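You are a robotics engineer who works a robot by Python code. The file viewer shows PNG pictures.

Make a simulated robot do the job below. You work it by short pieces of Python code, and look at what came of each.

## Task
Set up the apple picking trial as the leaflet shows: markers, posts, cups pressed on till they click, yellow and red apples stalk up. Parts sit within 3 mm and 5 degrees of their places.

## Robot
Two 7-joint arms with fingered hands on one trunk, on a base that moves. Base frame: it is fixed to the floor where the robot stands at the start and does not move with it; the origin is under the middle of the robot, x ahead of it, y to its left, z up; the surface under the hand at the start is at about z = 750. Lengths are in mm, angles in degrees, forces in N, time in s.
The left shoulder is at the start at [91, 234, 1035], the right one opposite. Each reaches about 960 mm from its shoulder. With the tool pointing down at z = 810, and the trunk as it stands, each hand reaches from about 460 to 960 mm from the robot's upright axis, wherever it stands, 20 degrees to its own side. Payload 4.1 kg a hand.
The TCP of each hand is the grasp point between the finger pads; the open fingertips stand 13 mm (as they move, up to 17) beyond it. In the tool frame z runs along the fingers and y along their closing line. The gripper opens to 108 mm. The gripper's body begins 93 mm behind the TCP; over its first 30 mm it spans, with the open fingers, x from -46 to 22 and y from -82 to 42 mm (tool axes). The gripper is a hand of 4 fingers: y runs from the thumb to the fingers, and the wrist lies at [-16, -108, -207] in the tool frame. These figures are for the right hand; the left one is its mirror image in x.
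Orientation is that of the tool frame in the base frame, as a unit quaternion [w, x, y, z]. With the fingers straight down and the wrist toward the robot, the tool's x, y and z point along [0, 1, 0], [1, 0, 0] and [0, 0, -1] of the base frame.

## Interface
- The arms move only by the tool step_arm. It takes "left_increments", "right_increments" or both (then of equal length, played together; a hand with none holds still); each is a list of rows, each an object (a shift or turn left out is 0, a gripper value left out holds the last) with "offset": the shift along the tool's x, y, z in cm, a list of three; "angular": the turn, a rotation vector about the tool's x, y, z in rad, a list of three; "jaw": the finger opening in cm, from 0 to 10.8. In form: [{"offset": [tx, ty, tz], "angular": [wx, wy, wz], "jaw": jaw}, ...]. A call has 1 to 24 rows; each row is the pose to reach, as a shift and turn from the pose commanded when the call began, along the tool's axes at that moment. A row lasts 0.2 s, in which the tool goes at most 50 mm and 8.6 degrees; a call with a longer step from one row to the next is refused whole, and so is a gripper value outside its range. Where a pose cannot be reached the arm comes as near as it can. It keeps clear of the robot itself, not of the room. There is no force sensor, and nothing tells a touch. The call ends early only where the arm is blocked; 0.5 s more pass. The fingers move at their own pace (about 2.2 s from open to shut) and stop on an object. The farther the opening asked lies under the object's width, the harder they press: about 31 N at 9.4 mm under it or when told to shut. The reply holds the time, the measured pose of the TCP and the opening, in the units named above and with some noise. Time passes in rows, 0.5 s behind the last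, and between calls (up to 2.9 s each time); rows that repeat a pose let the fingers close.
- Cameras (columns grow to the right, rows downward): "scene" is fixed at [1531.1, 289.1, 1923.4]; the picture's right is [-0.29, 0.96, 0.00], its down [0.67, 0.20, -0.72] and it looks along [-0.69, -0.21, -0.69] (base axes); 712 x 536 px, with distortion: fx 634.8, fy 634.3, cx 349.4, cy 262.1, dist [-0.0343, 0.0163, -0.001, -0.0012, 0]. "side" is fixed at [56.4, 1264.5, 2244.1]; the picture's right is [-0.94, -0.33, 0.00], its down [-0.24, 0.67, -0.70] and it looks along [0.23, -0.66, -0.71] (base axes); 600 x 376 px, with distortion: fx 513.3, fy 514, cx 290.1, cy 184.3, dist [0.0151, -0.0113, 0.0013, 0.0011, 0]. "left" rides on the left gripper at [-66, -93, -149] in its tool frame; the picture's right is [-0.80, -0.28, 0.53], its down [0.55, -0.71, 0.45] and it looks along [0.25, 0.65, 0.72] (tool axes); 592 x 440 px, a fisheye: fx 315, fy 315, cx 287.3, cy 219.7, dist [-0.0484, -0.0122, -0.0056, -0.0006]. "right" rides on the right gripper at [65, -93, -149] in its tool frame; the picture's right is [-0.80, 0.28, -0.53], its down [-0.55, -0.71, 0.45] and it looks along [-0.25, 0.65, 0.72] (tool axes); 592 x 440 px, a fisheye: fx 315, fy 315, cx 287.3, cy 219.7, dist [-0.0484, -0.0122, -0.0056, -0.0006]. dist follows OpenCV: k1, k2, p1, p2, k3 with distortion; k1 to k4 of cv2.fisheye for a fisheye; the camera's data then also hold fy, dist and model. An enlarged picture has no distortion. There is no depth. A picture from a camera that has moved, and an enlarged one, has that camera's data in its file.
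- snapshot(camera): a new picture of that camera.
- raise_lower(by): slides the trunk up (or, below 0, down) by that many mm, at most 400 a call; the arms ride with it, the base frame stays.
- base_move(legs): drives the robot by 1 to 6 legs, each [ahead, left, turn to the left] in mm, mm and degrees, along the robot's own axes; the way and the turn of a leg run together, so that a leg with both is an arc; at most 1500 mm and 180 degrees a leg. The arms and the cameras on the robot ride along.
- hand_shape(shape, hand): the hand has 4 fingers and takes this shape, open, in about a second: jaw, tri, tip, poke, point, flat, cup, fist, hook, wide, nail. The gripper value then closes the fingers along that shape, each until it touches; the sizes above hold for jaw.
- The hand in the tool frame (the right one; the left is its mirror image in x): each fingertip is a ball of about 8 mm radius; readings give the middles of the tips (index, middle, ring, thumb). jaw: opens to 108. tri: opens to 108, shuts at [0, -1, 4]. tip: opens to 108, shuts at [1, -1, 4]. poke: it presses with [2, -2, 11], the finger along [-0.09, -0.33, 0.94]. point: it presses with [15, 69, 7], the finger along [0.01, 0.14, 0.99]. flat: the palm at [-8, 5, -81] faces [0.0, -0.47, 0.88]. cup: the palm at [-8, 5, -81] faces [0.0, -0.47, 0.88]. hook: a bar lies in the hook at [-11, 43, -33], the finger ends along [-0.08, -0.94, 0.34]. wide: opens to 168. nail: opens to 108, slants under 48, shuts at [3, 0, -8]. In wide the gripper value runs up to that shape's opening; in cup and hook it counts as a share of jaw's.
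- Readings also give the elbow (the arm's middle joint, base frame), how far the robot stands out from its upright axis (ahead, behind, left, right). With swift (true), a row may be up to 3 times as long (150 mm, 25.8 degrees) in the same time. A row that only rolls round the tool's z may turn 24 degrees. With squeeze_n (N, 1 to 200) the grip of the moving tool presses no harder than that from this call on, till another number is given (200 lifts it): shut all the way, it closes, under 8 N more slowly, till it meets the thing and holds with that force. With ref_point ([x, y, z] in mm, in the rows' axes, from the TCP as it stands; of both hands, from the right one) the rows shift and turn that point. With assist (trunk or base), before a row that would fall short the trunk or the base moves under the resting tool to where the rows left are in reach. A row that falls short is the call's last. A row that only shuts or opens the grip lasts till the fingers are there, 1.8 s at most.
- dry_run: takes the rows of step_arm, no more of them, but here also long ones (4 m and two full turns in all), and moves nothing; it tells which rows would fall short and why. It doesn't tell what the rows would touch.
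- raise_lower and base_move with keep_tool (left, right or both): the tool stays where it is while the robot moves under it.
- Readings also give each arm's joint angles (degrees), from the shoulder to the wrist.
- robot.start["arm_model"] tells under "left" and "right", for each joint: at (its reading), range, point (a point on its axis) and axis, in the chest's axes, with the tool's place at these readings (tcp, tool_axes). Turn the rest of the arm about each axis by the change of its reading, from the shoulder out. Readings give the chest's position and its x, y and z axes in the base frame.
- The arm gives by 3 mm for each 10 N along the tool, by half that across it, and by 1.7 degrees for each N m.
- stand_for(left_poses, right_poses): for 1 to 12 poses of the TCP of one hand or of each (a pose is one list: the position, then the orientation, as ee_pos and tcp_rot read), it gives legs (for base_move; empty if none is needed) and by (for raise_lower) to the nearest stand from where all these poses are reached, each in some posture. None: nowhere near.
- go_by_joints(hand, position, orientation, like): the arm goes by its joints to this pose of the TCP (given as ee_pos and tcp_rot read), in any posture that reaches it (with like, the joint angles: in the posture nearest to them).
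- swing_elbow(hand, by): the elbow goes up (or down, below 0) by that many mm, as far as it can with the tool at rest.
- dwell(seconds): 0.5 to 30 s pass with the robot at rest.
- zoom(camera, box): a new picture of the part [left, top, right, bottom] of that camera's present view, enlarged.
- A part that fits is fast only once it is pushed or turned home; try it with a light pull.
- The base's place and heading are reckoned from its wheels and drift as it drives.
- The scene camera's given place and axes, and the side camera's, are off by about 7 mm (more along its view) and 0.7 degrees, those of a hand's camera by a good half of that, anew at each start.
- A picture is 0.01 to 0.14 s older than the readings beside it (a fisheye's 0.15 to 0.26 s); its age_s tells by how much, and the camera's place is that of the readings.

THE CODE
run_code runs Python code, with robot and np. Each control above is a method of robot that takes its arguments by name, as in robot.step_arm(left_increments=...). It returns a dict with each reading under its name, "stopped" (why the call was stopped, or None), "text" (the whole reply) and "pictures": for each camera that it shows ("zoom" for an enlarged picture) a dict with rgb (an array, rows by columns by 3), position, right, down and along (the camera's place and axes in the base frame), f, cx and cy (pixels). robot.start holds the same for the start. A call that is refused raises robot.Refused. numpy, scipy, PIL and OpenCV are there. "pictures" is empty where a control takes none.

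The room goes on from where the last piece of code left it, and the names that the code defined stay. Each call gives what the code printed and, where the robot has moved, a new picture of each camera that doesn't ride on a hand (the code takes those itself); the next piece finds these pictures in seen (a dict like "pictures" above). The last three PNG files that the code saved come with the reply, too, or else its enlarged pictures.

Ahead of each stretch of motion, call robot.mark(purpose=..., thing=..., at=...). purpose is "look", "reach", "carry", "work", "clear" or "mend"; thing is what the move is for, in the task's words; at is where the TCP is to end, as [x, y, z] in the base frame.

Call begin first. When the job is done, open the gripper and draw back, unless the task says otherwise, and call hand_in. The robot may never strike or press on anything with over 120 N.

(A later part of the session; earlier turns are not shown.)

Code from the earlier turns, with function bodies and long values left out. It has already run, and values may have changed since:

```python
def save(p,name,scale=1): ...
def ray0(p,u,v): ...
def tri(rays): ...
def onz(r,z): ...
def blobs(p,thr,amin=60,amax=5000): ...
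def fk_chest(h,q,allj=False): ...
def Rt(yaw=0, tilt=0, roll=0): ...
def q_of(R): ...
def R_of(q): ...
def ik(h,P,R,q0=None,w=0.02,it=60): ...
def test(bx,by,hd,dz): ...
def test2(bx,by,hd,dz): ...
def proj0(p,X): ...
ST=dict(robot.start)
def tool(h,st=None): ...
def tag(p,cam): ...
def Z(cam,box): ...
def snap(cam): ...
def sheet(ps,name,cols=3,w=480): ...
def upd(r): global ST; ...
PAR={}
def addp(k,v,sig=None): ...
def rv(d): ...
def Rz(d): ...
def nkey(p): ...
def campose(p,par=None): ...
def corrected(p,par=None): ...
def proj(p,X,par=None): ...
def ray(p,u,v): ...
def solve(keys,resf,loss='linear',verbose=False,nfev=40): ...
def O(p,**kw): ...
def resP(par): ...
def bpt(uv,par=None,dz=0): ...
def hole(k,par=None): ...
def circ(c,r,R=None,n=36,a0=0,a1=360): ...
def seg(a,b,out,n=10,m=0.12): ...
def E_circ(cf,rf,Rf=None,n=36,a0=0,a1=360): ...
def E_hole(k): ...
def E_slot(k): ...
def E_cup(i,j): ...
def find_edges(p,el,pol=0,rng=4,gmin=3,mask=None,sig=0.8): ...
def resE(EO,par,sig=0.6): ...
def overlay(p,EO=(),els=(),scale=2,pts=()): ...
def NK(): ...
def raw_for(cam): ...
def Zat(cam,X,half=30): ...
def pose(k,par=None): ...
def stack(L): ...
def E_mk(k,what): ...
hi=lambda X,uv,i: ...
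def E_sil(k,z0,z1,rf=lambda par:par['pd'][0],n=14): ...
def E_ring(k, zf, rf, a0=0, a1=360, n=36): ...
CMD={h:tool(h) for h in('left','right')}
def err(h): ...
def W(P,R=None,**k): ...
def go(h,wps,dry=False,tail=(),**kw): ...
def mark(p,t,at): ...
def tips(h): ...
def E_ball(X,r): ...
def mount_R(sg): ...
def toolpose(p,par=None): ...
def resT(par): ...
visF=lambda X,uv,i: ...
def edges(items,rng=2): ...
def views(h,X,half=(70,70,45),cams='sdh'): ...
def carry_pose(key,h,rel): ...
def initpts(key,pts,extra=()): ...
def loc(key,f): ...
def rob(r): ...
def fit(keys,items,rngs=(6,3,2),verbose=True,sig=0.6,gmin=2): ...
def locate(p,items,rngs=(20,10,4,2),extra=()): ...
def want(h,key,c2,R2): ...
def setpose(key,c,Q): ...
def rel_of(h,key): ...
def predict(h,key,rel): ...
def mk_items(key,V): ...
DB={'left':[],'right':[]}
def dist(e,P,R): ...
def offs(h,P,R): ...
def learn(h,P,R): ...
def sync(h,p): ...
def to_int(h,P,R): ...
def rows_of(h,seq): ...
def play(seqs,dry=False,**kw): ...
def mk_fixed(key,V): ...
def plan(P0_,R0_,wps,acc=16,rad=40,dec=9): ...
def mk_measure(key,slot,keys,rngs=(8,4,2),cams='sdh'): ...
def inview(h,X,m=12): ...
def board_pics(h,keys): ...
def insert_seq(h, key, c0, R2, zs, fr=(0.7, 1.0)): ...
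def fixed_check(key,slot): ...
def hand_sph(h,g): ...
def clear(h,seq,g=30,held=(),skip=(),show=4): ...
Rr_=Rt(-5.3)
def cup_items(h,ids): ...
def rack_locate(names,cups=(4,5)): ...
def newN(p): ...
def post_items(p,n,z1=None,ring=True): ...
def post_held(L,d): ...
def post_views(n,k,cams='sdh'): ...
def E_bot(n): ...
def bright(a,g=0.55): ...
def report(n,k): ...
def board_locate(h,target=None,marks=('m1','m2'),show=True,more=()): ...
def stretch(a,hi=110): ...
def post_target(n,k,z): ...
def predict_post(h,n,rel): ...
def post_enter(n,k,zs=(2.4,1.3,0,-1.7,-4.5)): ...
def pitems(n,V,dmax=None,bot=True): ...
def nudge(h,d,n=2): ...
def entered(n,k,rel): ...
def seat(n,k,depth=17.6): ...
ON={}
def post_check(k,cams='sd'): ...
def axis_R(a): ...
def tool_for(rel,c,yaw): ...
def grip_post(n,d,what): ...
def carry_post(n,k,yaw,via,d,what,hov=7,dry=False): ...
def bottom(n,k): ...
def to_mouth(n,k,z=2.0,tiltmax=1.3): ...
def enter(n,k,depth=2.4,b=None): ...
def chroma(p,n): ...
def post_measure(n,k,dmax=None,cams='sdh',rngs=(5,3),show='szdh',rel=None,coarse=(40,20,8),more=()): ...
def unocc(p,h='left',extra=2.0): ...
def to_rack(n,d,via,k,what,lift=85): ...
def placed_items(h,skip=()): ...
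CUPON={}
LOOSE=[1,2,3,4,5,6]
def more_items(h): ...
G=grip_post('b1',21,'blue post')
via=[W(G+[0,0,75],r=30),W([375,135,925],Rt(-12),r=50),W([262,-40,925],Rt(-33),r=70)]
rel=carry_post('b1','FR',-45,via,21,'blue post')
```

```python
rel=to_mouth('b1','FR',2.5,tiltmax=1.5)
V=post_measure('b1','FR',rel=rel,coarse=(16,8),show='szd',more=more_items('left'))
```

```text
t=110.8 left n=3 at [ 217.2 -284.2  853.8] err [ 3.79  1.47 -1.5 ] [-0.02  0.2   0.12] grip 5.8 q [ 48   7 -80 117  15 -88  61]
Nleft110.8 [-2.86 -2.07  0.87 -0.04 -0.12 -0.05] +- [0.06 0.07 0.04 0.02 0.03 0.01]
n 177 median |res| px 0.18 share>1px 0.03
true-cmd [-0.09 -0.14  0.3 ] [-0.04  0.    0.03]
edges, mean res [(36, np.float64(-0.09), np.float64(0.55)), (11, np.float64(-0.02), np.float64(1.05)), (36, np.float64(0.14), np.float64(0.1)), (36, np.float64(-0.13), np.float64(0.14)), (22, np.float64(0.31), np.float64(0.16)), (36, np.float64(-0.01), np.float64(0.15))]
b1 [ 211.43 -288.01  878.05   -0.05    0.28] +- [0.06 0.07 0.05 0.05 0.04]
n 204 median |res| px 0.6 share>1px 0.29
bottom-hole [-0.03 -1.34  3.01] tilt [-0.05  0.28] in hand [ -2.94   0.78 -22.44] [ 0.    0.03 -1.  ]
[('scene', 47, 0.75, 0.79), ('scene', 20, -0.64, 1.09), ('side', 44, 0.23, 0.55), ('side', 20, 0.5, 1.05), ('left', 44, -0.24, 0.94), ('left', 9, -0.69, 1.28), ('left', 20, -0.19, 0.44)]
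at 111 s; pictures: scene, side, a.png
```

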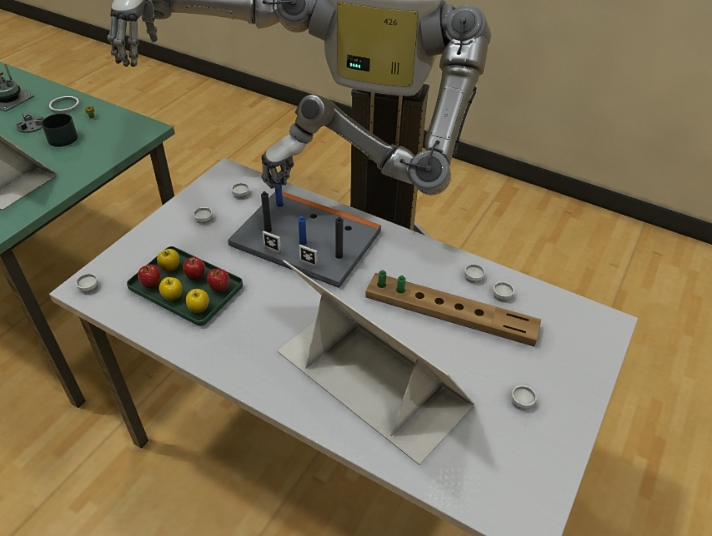

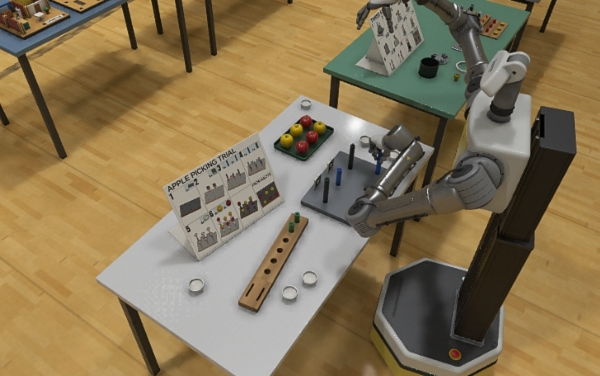

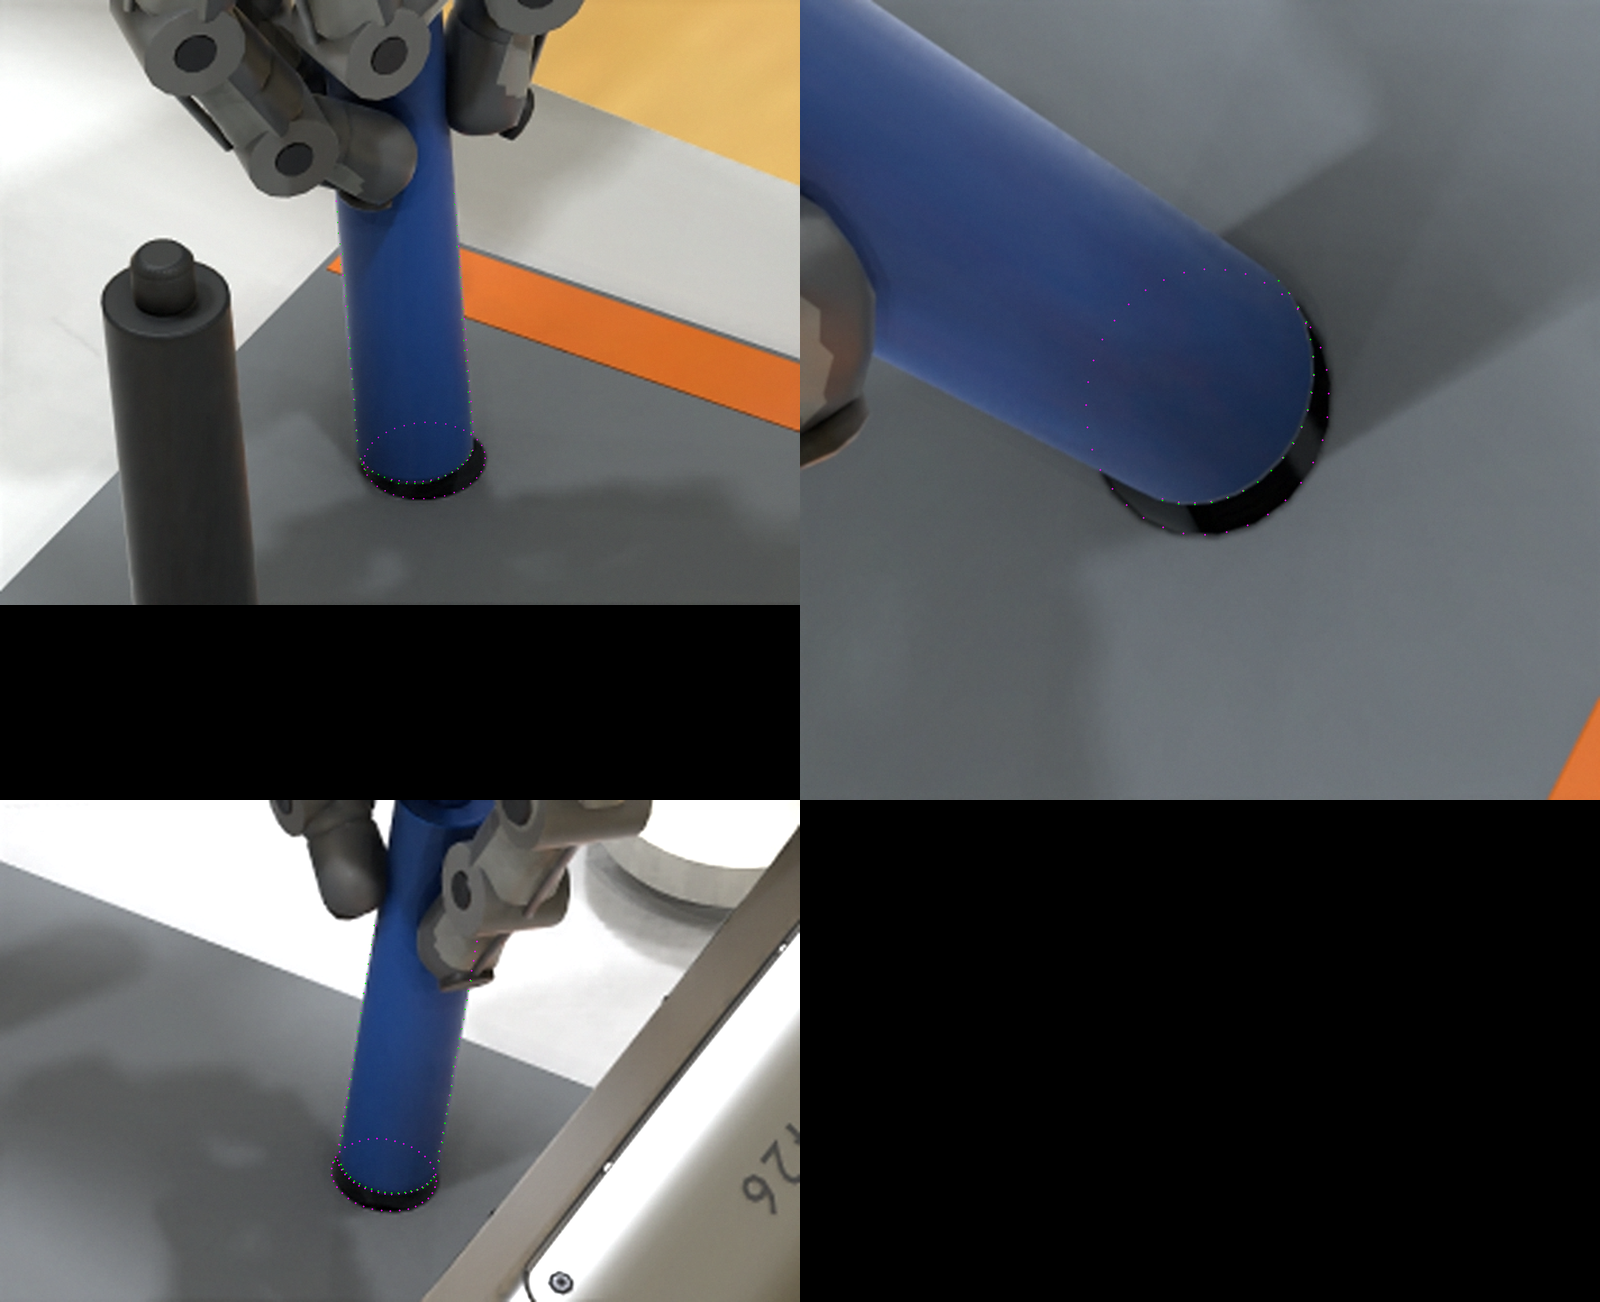

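```python
def entered(n,k,rel):
    P,Q=CMD['left']; old=list(DB['left'])
    board_locate('left',k,show=False,more=more_items('left')); dz=CMD['left'][0][2]-P[2]
    if dz>1.4: DB['left']=old; CMD['left']=(P,Q); print('NOT IN? the arm gave by',dz)
    predict_post('left',n,rel); c,R=pose(n)
    V={'s':Zat('scene',[hole(k)],22),'h':Zat('left',[hole(k),c],26),'z':Zat('left',[hole(k)],19)}
    sheet([stretch(overlay(V[j],els=[E_hole(k),E_sil(n,-3,-PAR['L'+n[0]][0]),E_ring(n,lambda par:-0.3,lambda par:par['pd'][0])]),130) for j in 'szh'],'a.png',3,650)
    return dz
enter('b1','FR',b=[-0.03,-1.35,3.0])
```

```text
t=112.3 left n=5 at [ 217.7 -283.4  852.6] err [4.35 1.06 2.41] [-0.15  0.01 -0.01] grip 6.3 q [ 48   7 -80 117  14 -87  61]
Nleft112.3 [-3.   -2.32 -0.04 -0.02  0.01 -0.06] +- [0.07 0.08 0.04 0.03 0.03 0.01]
n 168 median |res| px 0.16 share>1px 0.02
true-cmd [-0.09 -0.08  2.35] [-0.15 -0.06 -0.03]
edges, mean res [(36, np.float64(-0.13), np.float64(0.67)), (4, np.float64(0.7), np.float64(0.03)), (36, np.float64(0.26), np.float64(0.11)), (36, np.float64(-0.03), np.float64(0.14)), (20, np.float64(0.24), np.float64(0.16)), (36, np.float64(-0.06), np.float64(0.15))]
NOT IN? the arm gave by 2.3481470303805736
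at 112 s; pictures: scene, side, a.png
```

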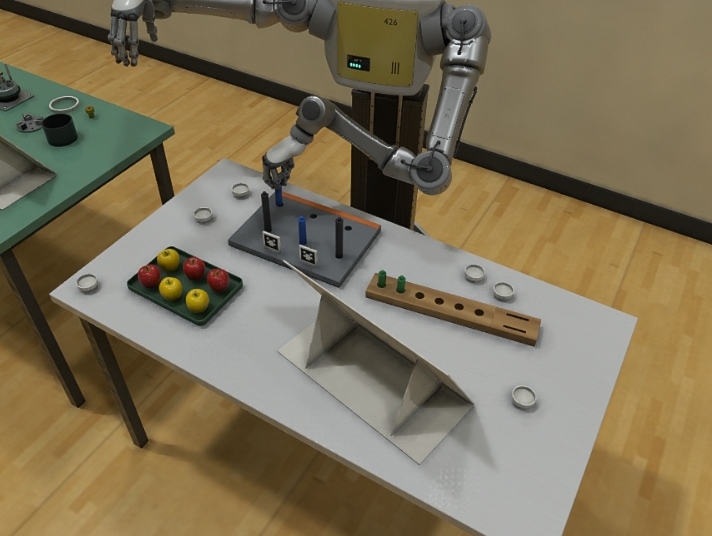

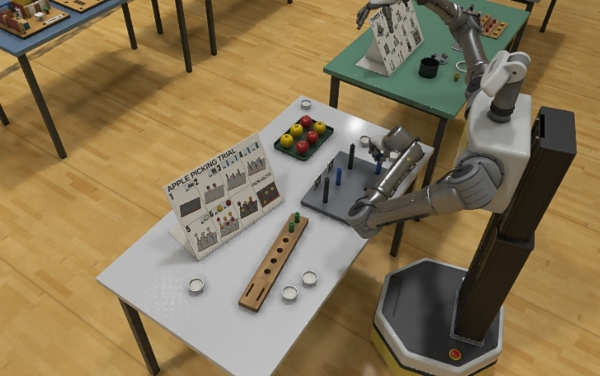

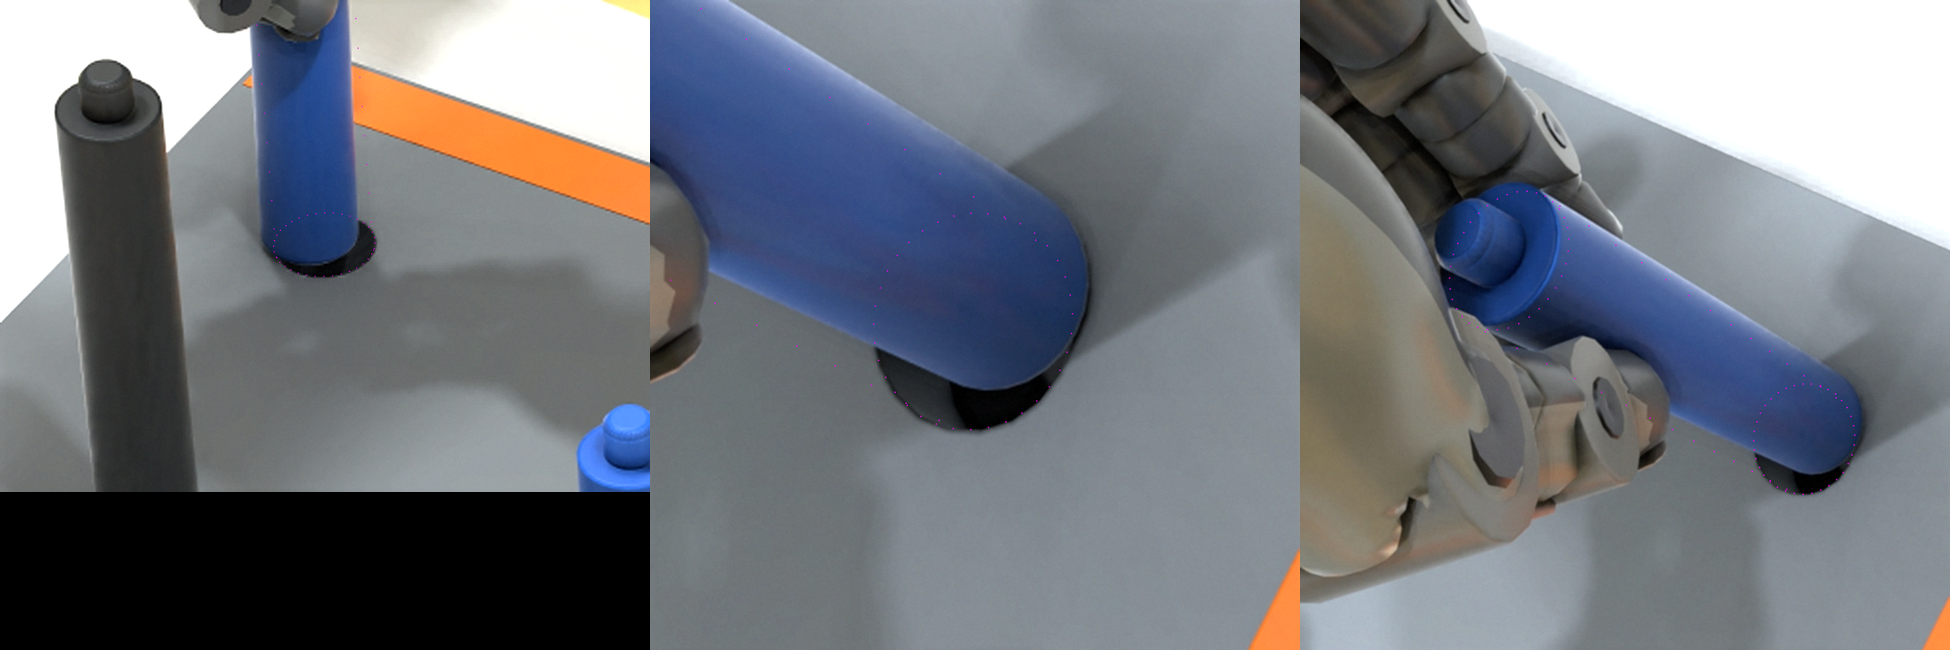

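```python
print(ST['left_fingertips'],ST['left_grip_width'])
rel0=rel_of('left','b1'); P_,Q_=CMD['left']; old=list(DB['left'])
V=post_measure('b1','FR',coarse=(40,20,8),show='sdh',more=more_items('left'))
loadedP=CMD['left']; relL=rel_of('left','b1'); DB['left']=old; CMD['left']=(P_,Q_)
T=P_; sheet([bright(Zat('scene',T,40)['rgb'],.7),bright(Zat('side',T,40)['rgb'],.7),bright(Zat('left',T,35)['rgb'],.6)],'b.png',3,660)
```

```text
[[-9.1, 14.6, 5.6], [10.2, 5.8, 2.8], [27.6, -4.3, -70.9], [0.0, -12.7, 3.2]] 6.3
Nleft112.3 [-2.95 -2.36 -0.03 -0.01  0.03 -0.06] +- [0.07 0.08 0.04 0.03 0.03 0.01]
n 170 median |res| px 0.16 share>1px 0.01
true-cmd [-0.04 -0.12  2.36] [-0.15 -0.04 -0.03]
edges, mean res [(36, np.float64(-0.14), np.float64(0.55)), (4, np.float64(0.7), np.float64(0.03)), (36, np.float64(0.16), np.float64(0.09)), (36, np.float64(-0.06), np.float64(0.12)), (22, np.float64(0.32), np.float64(0.14)), (36, np.float64(-0.01), np.float64(0.12))]
b1 [ 210.06 -286.88  876.43   -2.03    0.36] +- [0.06 0.07 0.05 0.05 0.04]
n 198 median |res| px 0.55 share>1px 0.23
bottom-hole [-1.53 -3.67  1.45] tilt [-2.03  0.36] in hand [ -4.02  -0.01 -23.87] [ 0.03  0.01 -1.  ]
[('scene', 46, 0.65, 0.98), ('scene', 15, -1.31, 0.74), ('side', 43, 0.21, 0.4), ('side', 18, 0.77, 0.57), ('left', 46, -0.21, 0.75), ('left', 11, 0.12, 0.66), ('left', 19, -0.01, 0.35)]
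at 112 s; pictures: a.png, b.png
```

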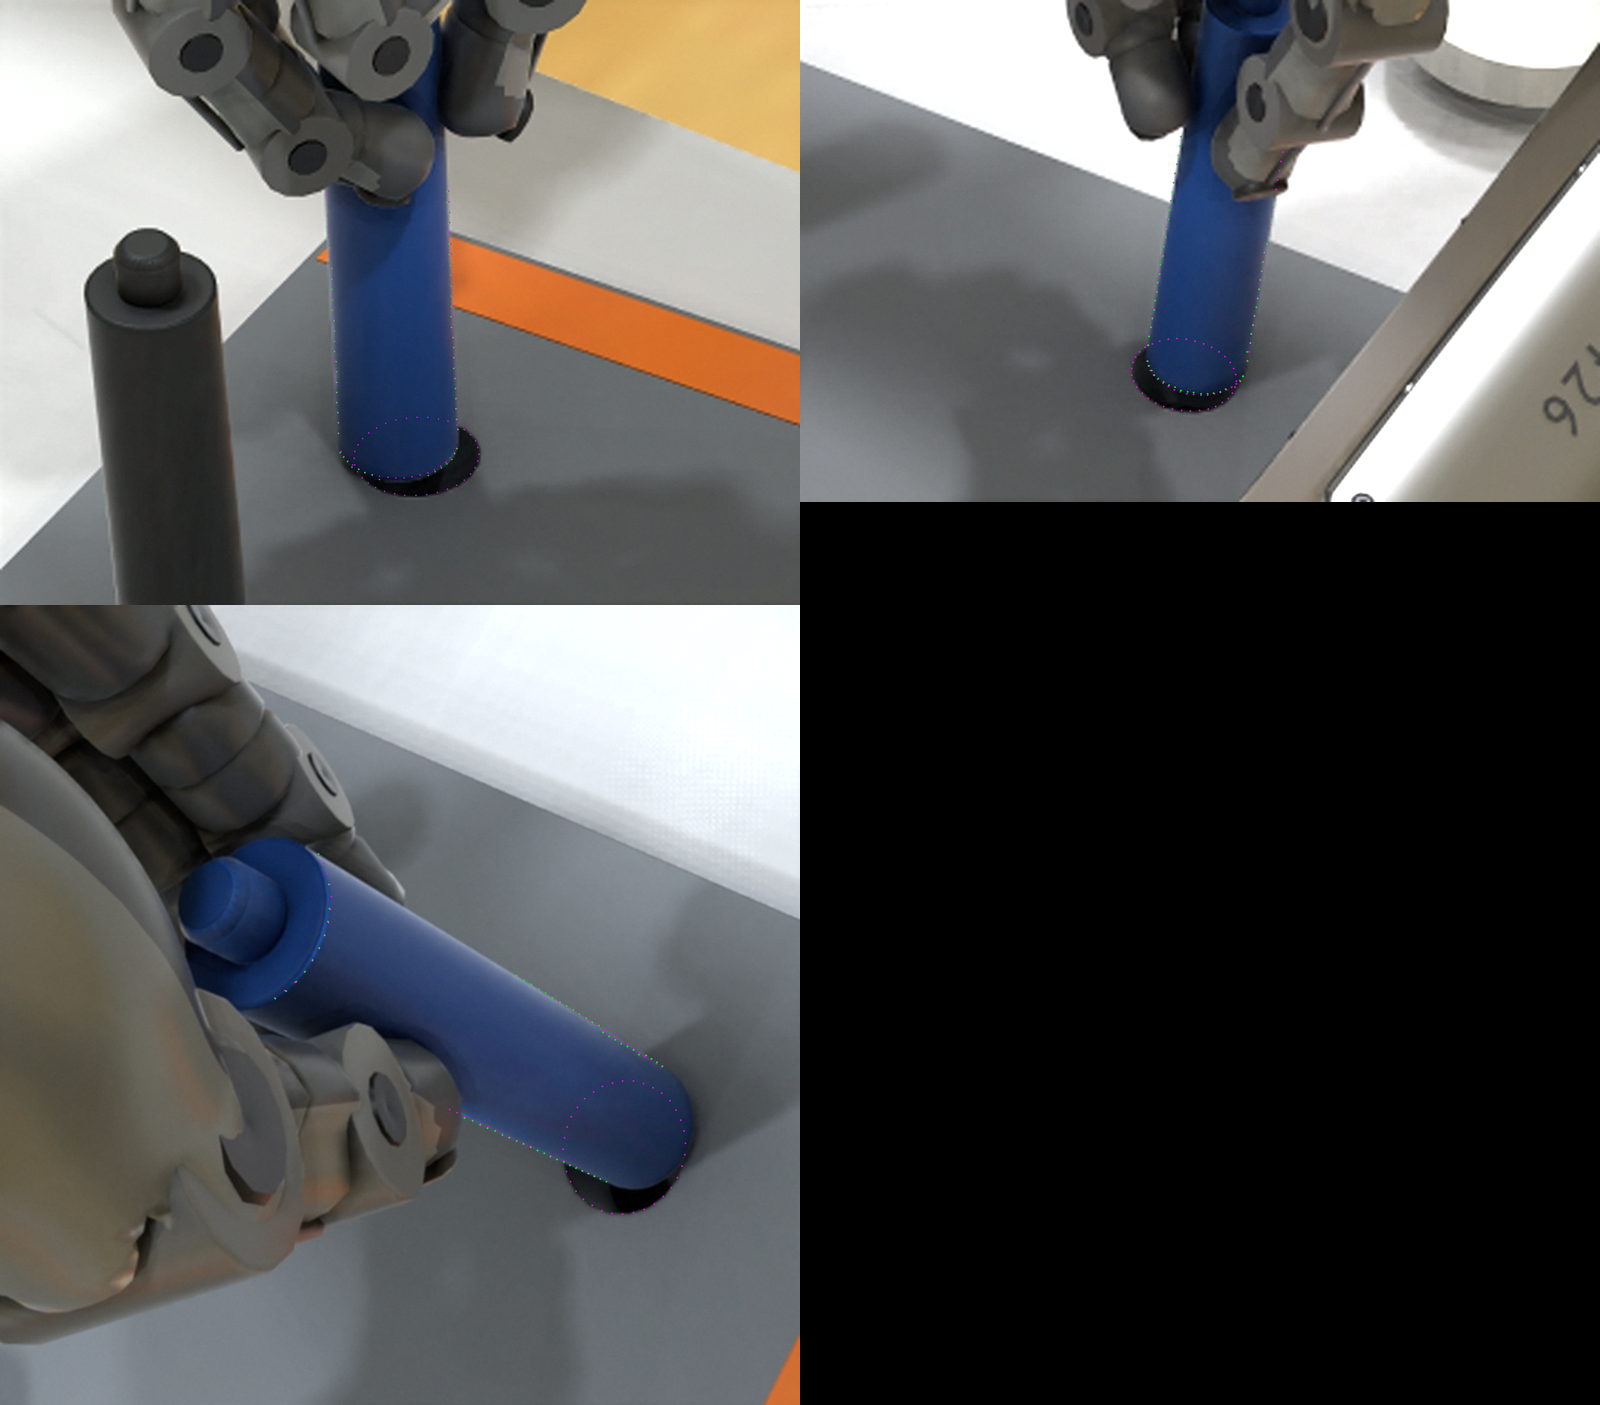

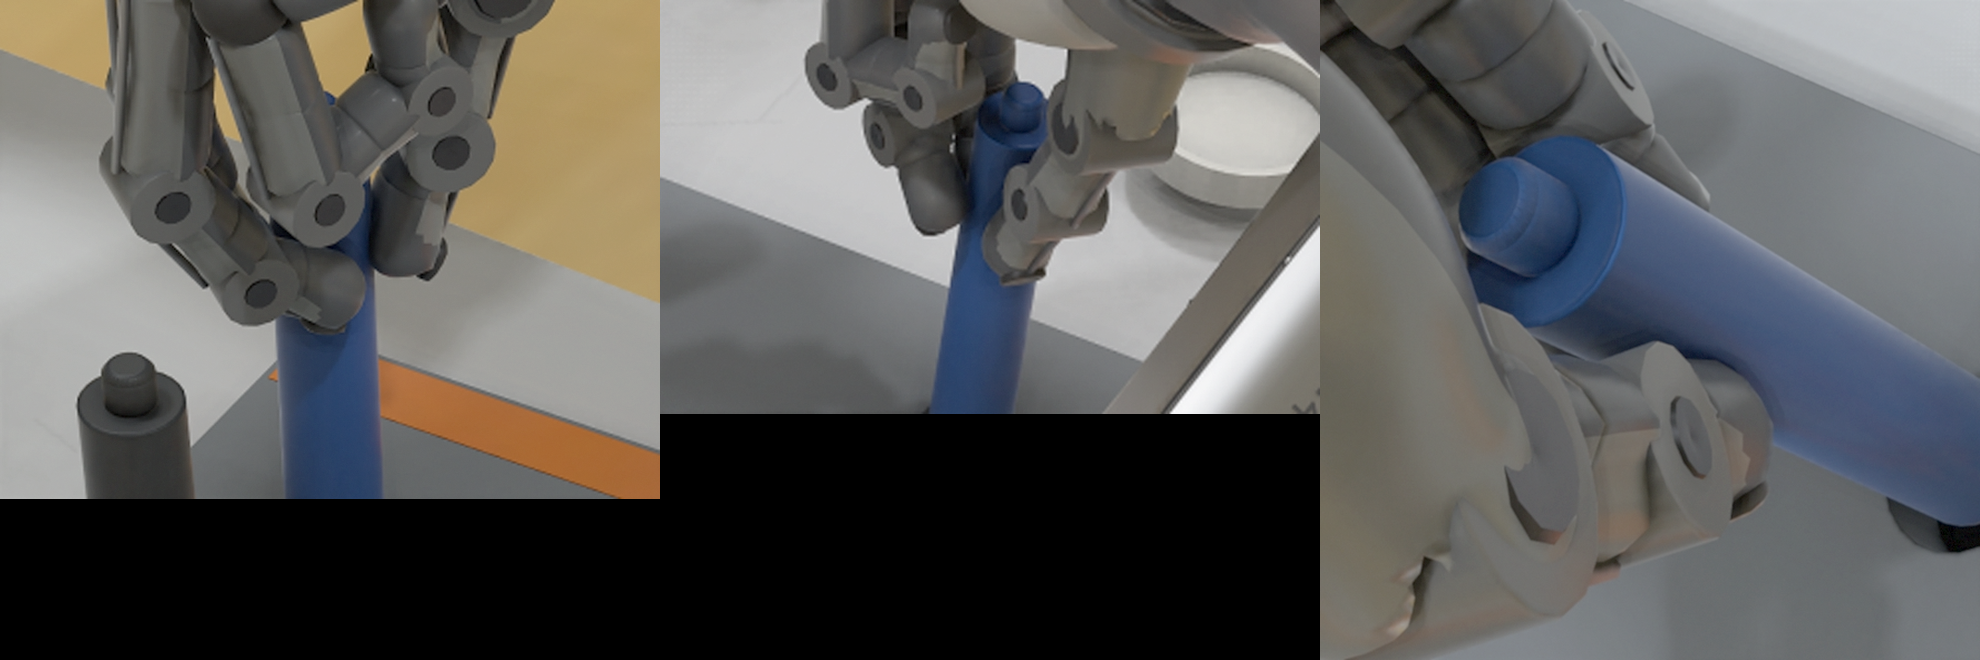

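```python
P,Q=CMD['left']; mark('mend','blue post',P+[1.7,3.9,3.4])
play({'left':[(P+[0,0,3.0],Q,None),(P+[1.3,3.0,3.5],Q,None),(P+[1.7,3.9,3.4],Q,None)]},squeeze_n=8); print(ST['left_fingertips'])
V=post_measure('b1','FR',rel=relL,coarse=(30,16,8),show='szdh',more=more_items('left'))
```

```text
t=113.4 left n=3 at [ 218.4 -279.6  851.7] err [ 3.35  0.96 -1.89] [-0.04  0.05 -0.01] grip 8.1 q [ 48   8 -80 118  15 -87  61]
[[-10.0, 12.4, 5.2], [9.8, 8.4, 3.3], [26.7, -5.0, -68.7], [-0.7, -17.3, 3.6]]
Nleft113.4 [-2.69 -2.15  1.85 -0.08 -0.21 -0.04] +- [0.08 0.09 0.05 0.03 0.04 0.02]
n 165 median |res| px 0.17 share>1px 0.02
true-cmd [ 0.43 -0.14  0.16] [-0.05  0.02 -0.04]
edges, mean res [(36, np.float64(-0.31), np.float64(0.62)), (36, np.float64(0.11), np.float64(0.1)), (36, np.float64(-0.15), np.float64(0.18)), (21, np.float64(0.26), np.float64(0.17)), (36, np.float64(0.01), np.float64(0.16))]
b1 [ 209.63 -280.72  876.55   -5.79    1.57] +- [0.06 0.07 0.05 0.05 0.04]
n 201 median |res| px 0.65 share>1px 0.35
bottom-hole [-4.07 -4.05  2.06] tilt [-5.79  1.57] in hand [ -4.25  -3.53 -22.88] [ 0.09 -0.03 -1.  ]
[('scene', 43, 0.56, 1.11), ('scene', 18, -0.67, 0.86), ('side', 44, 0.19, 0.8), ('side', 16, 0.31, 0.74), ('left', 47, -0.33, 0.8), ('left', 13, -0.84, 1.13), ('left', 20, 0.07, 0.76)]
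at 113 s; pictures: scene, side, a.png
```

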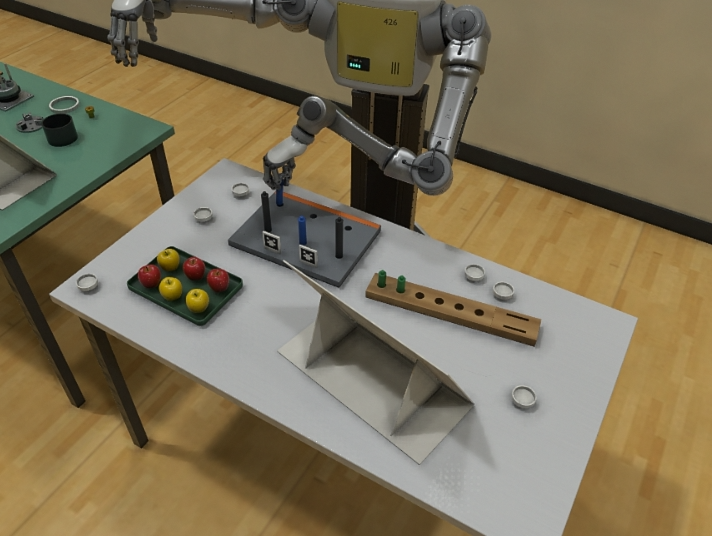

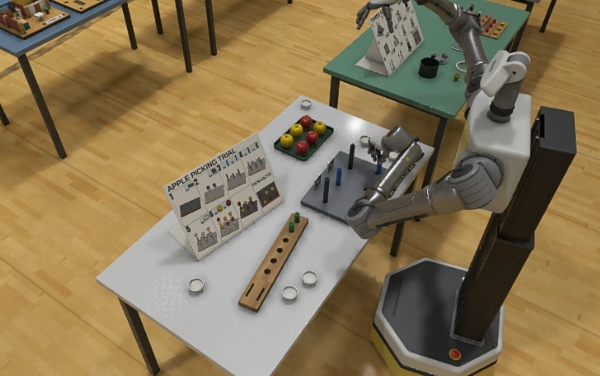

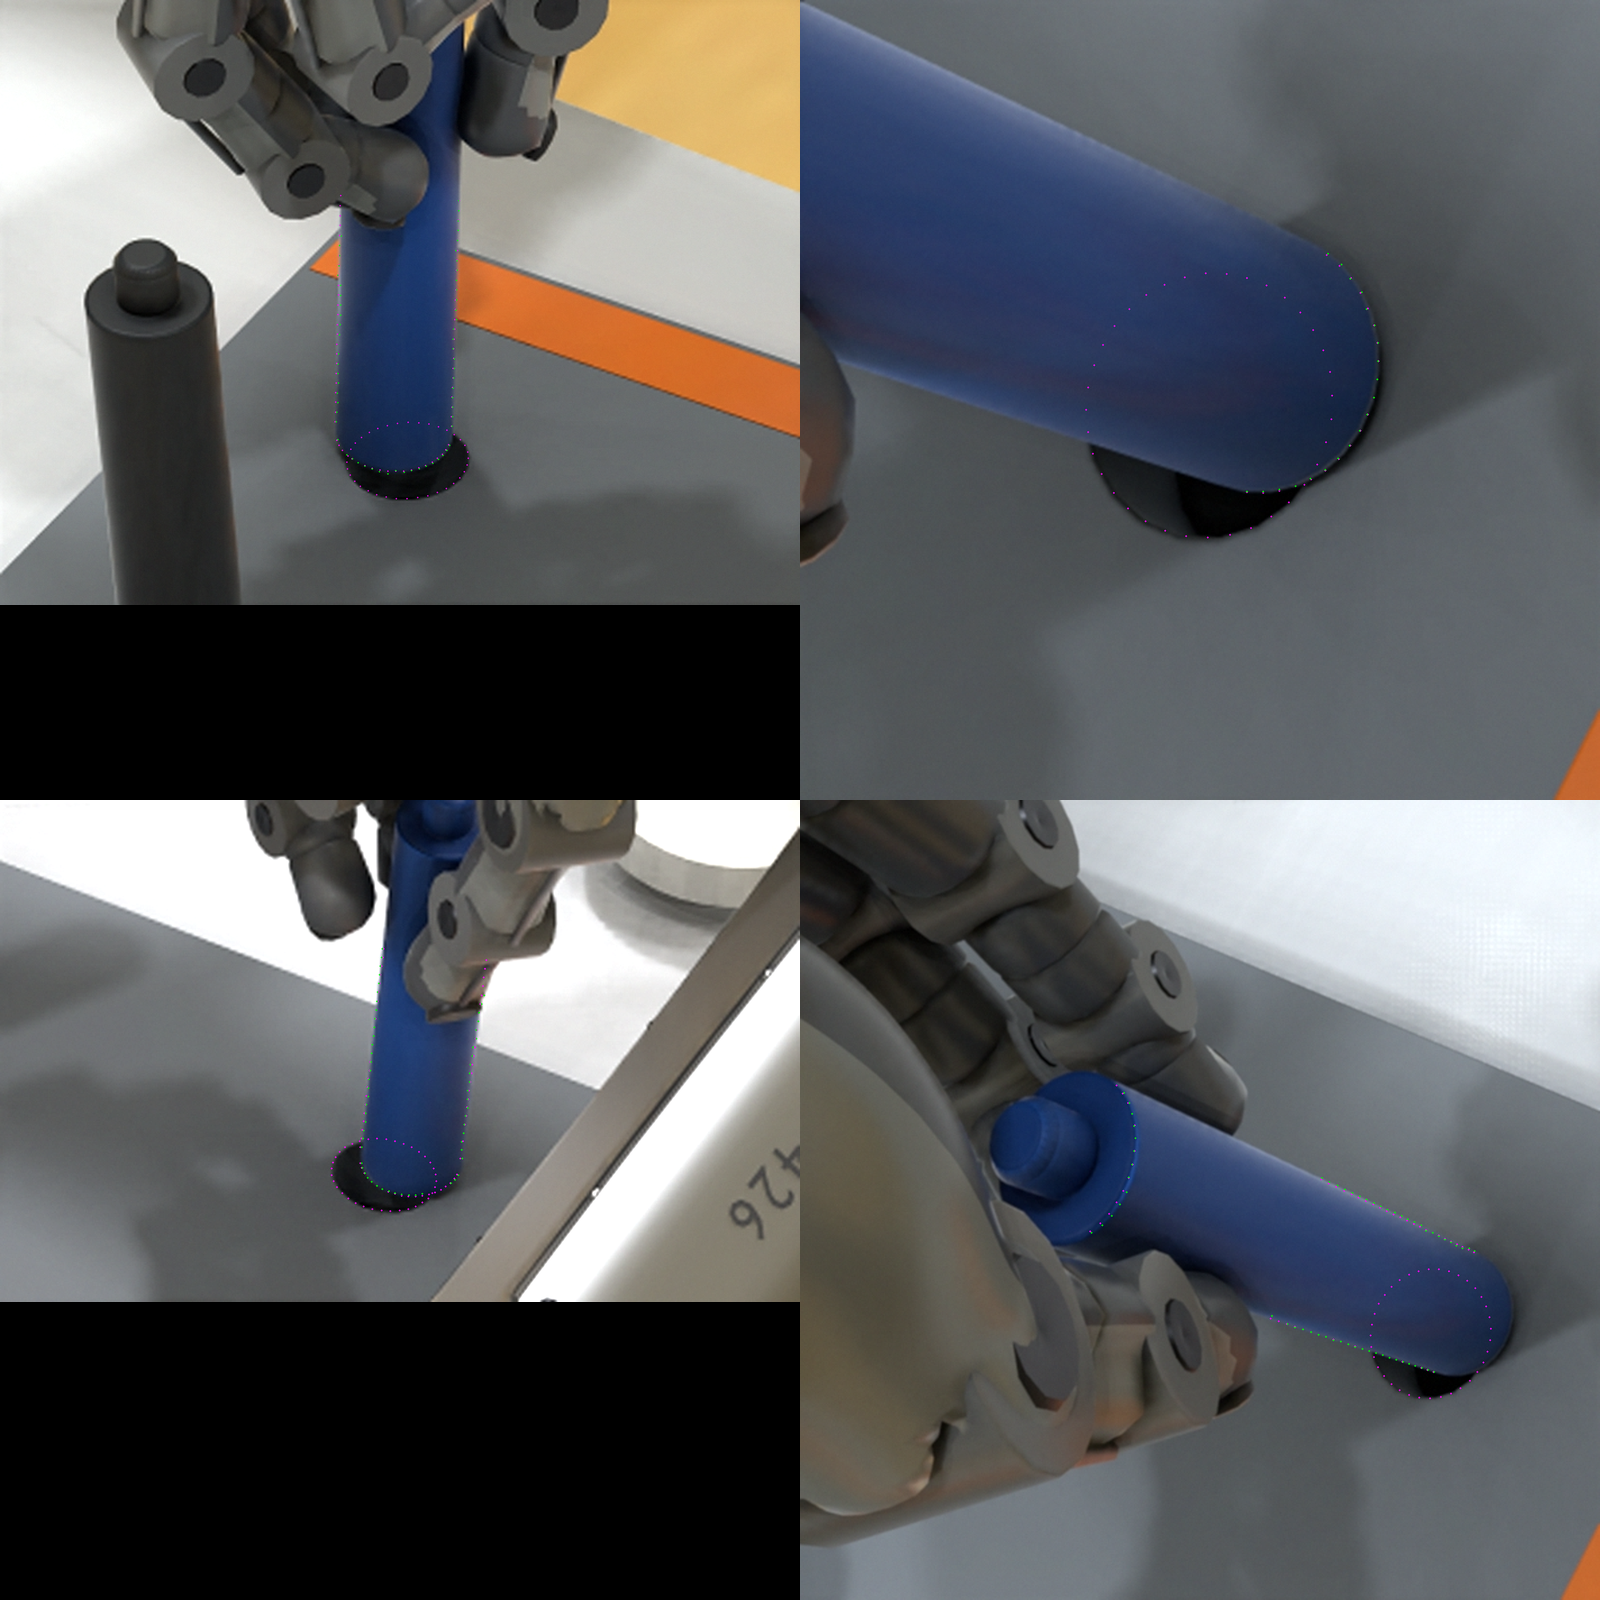

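```python
rel=rel_of('left','b1'); P,Q=CMD['left']; P2,Q2=want('left','b1',*post_target('b1','FR',6.0))
mark('mend','blue post',P2)
seq=[(P+[0,0,2.5],Q,None)]+plan(P+[0,0,2.5],Q,[W(P2,Q2,v=14)]); seq.append(seq[-1])
play({'left':seq}); print(ST['left_fingertips'])
V=post_measure('b1','FR',rel=rel,coarse=(40,20,8),show='szdh',more=more_items('left'))
```

```text
t=115.1 left n=7 at [ 219.3 -283.2  858.1] err [ 1.86  1.25 -0.43] [0.03 0.14 0.13] grip 8.2 q [ 51   5 -80 116  17 -93  60]
[[-10.2, 12.1, 6.2], [9.8, 8.4, 3.3], [27.6, -5.5, -68.9], [-0.7, -17.3, 3.6]]
Nleft115.1 [-4.03 -1.36  0.95  0.04 -0.08 -0.1 ] +- [0.08 0.09 0.04 0.03 0.04 0.02]
n 167 median |res| px 0.18 share>1px 0.0
true-cmd [-0.02 -0.45 -0.63] [-0.01  0.07  0.06]
edges, mean res [(36, np.float64(-0.05), np.float64(0.39)), (36, np.float64(0.14), np.float64(0.15)), (36, np.float64(-0.1), np.float64(0.12)), (23, np.float64(0.37), np.float64(0.19)), (36, np.float64(0.06), np.float64(0.17))]
b1 [ 210.98 -287.83  880.71    1.59    0.77] +- [0.07 0.07 0.04 0.05 0.05]
n 201 median |res| px 0.69 share>1px 0.37
bottom-hole [-1.34  1.7   5.71] tilt [1.59 0.77] in hand [ -4.65  -3.09 -23.21] [ 0.08  0.   -1.  ]
[('scene', 45, 0.51, 0.51), ('scene', 20, 0.47, 0.98), ('side', 45, 0.29, 0.81), ('side', 15, 0.92, 0.89), ('left', 47, -0.31, 1.25), ('left', 9, -0.35, 0.76), ('left', 20, 0.12, 0.78)]
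at 115 s; pictures: scene, side, a.png
```

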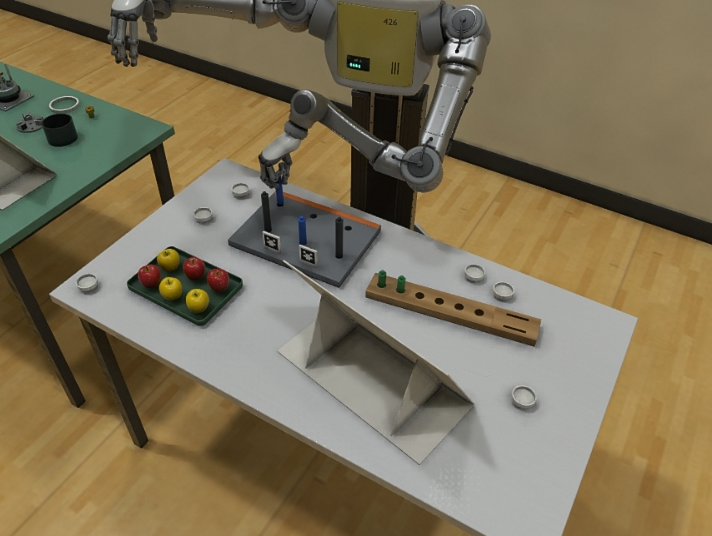

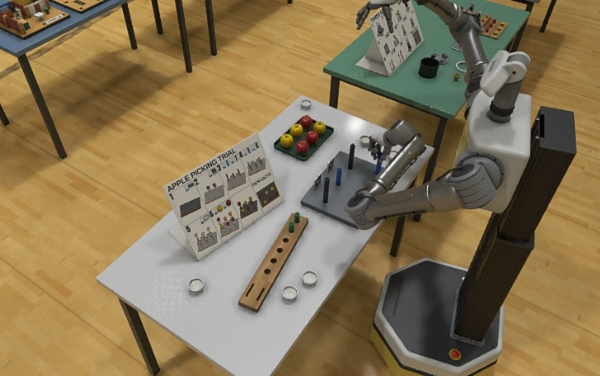

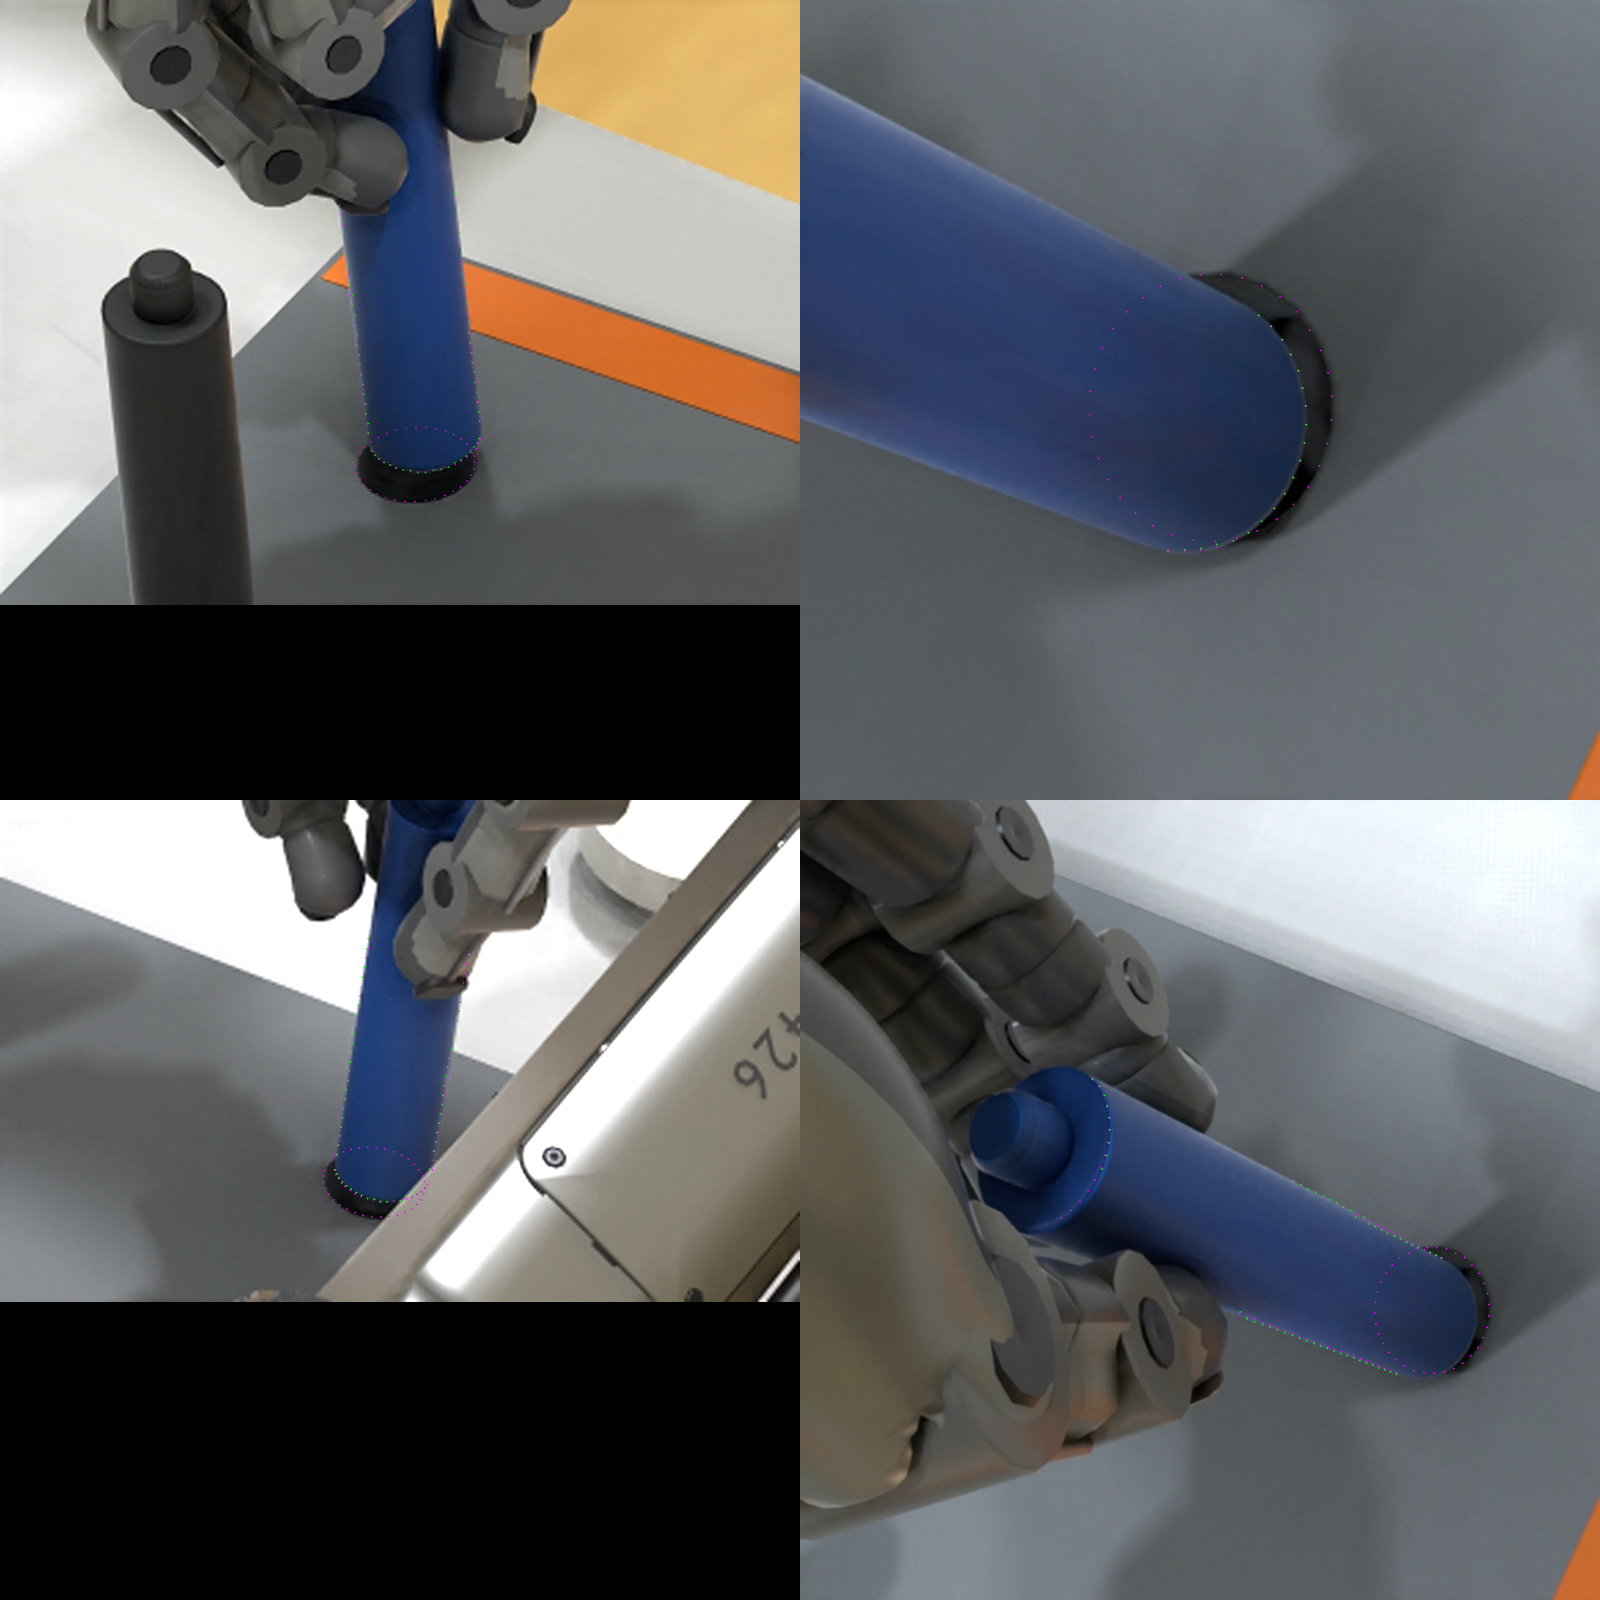

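```python
rel=to_mouth('b1','FR',2.8,tiltmax=2.0)
V=post_measure('b1','FR',rel=rel,coarse=(20,8),show='sz',more=more_items('left'))
```

```text
t=115.8 left n=3 at [ 223.  -285.8  855. ] err [4.25 0.81 0.01] [ 0.11  0.22 -0.03] grip 8.2 q [ 51   4 -80 115  17 -92  60]
Nleft115.8 [-4.57 -1.    1.69  0.07 -0.14  0.  ] +- [0.08 0.09 0.04 0.03 0.04 0.02]
n 166 median |res| px 0.17 share>1px 0.01
true-cmd [-0.25 -0.08  1.41] [-0.03 -0.04 -0.  ]
edges, mean res [(36, np.float64(0.01), np.float64(0.46)), (36, np.float64(0.14), np.float64(0.14)), (36, np.float64(-0.12), np.float64(0.13)), (22, np.float64(0.06), np.float64(0.18)), (36, np.float64(-0.2), np.float64(0.14))]
b1 [ 213.19 -289.89  877.76    1.69    0.97] +- [0.07 0.09 0.05 0.06 0.05]
n 202 median |res| px 0.93 share>1px 0.49
bottom-hole [ 0.53 -0.17  2.77] tilt [1.69 0.97] in hand [ -4.17  -2.05 -21.75] [ 0.08  0.01 -1.  ]
[('scene', 46, 0.56, 1.07), ('scene', 20, -0.33, 1.29), ('side', 42, 0.45, 0.68), ('side', 17, 1.15, 1.32), ('left', 48, -0.49, 1.68), ('left', 9, -0.28, 1.56), ('left', 20, -0.51, 0.85)]
at 116 s; pictures: scene, side, a.png
```

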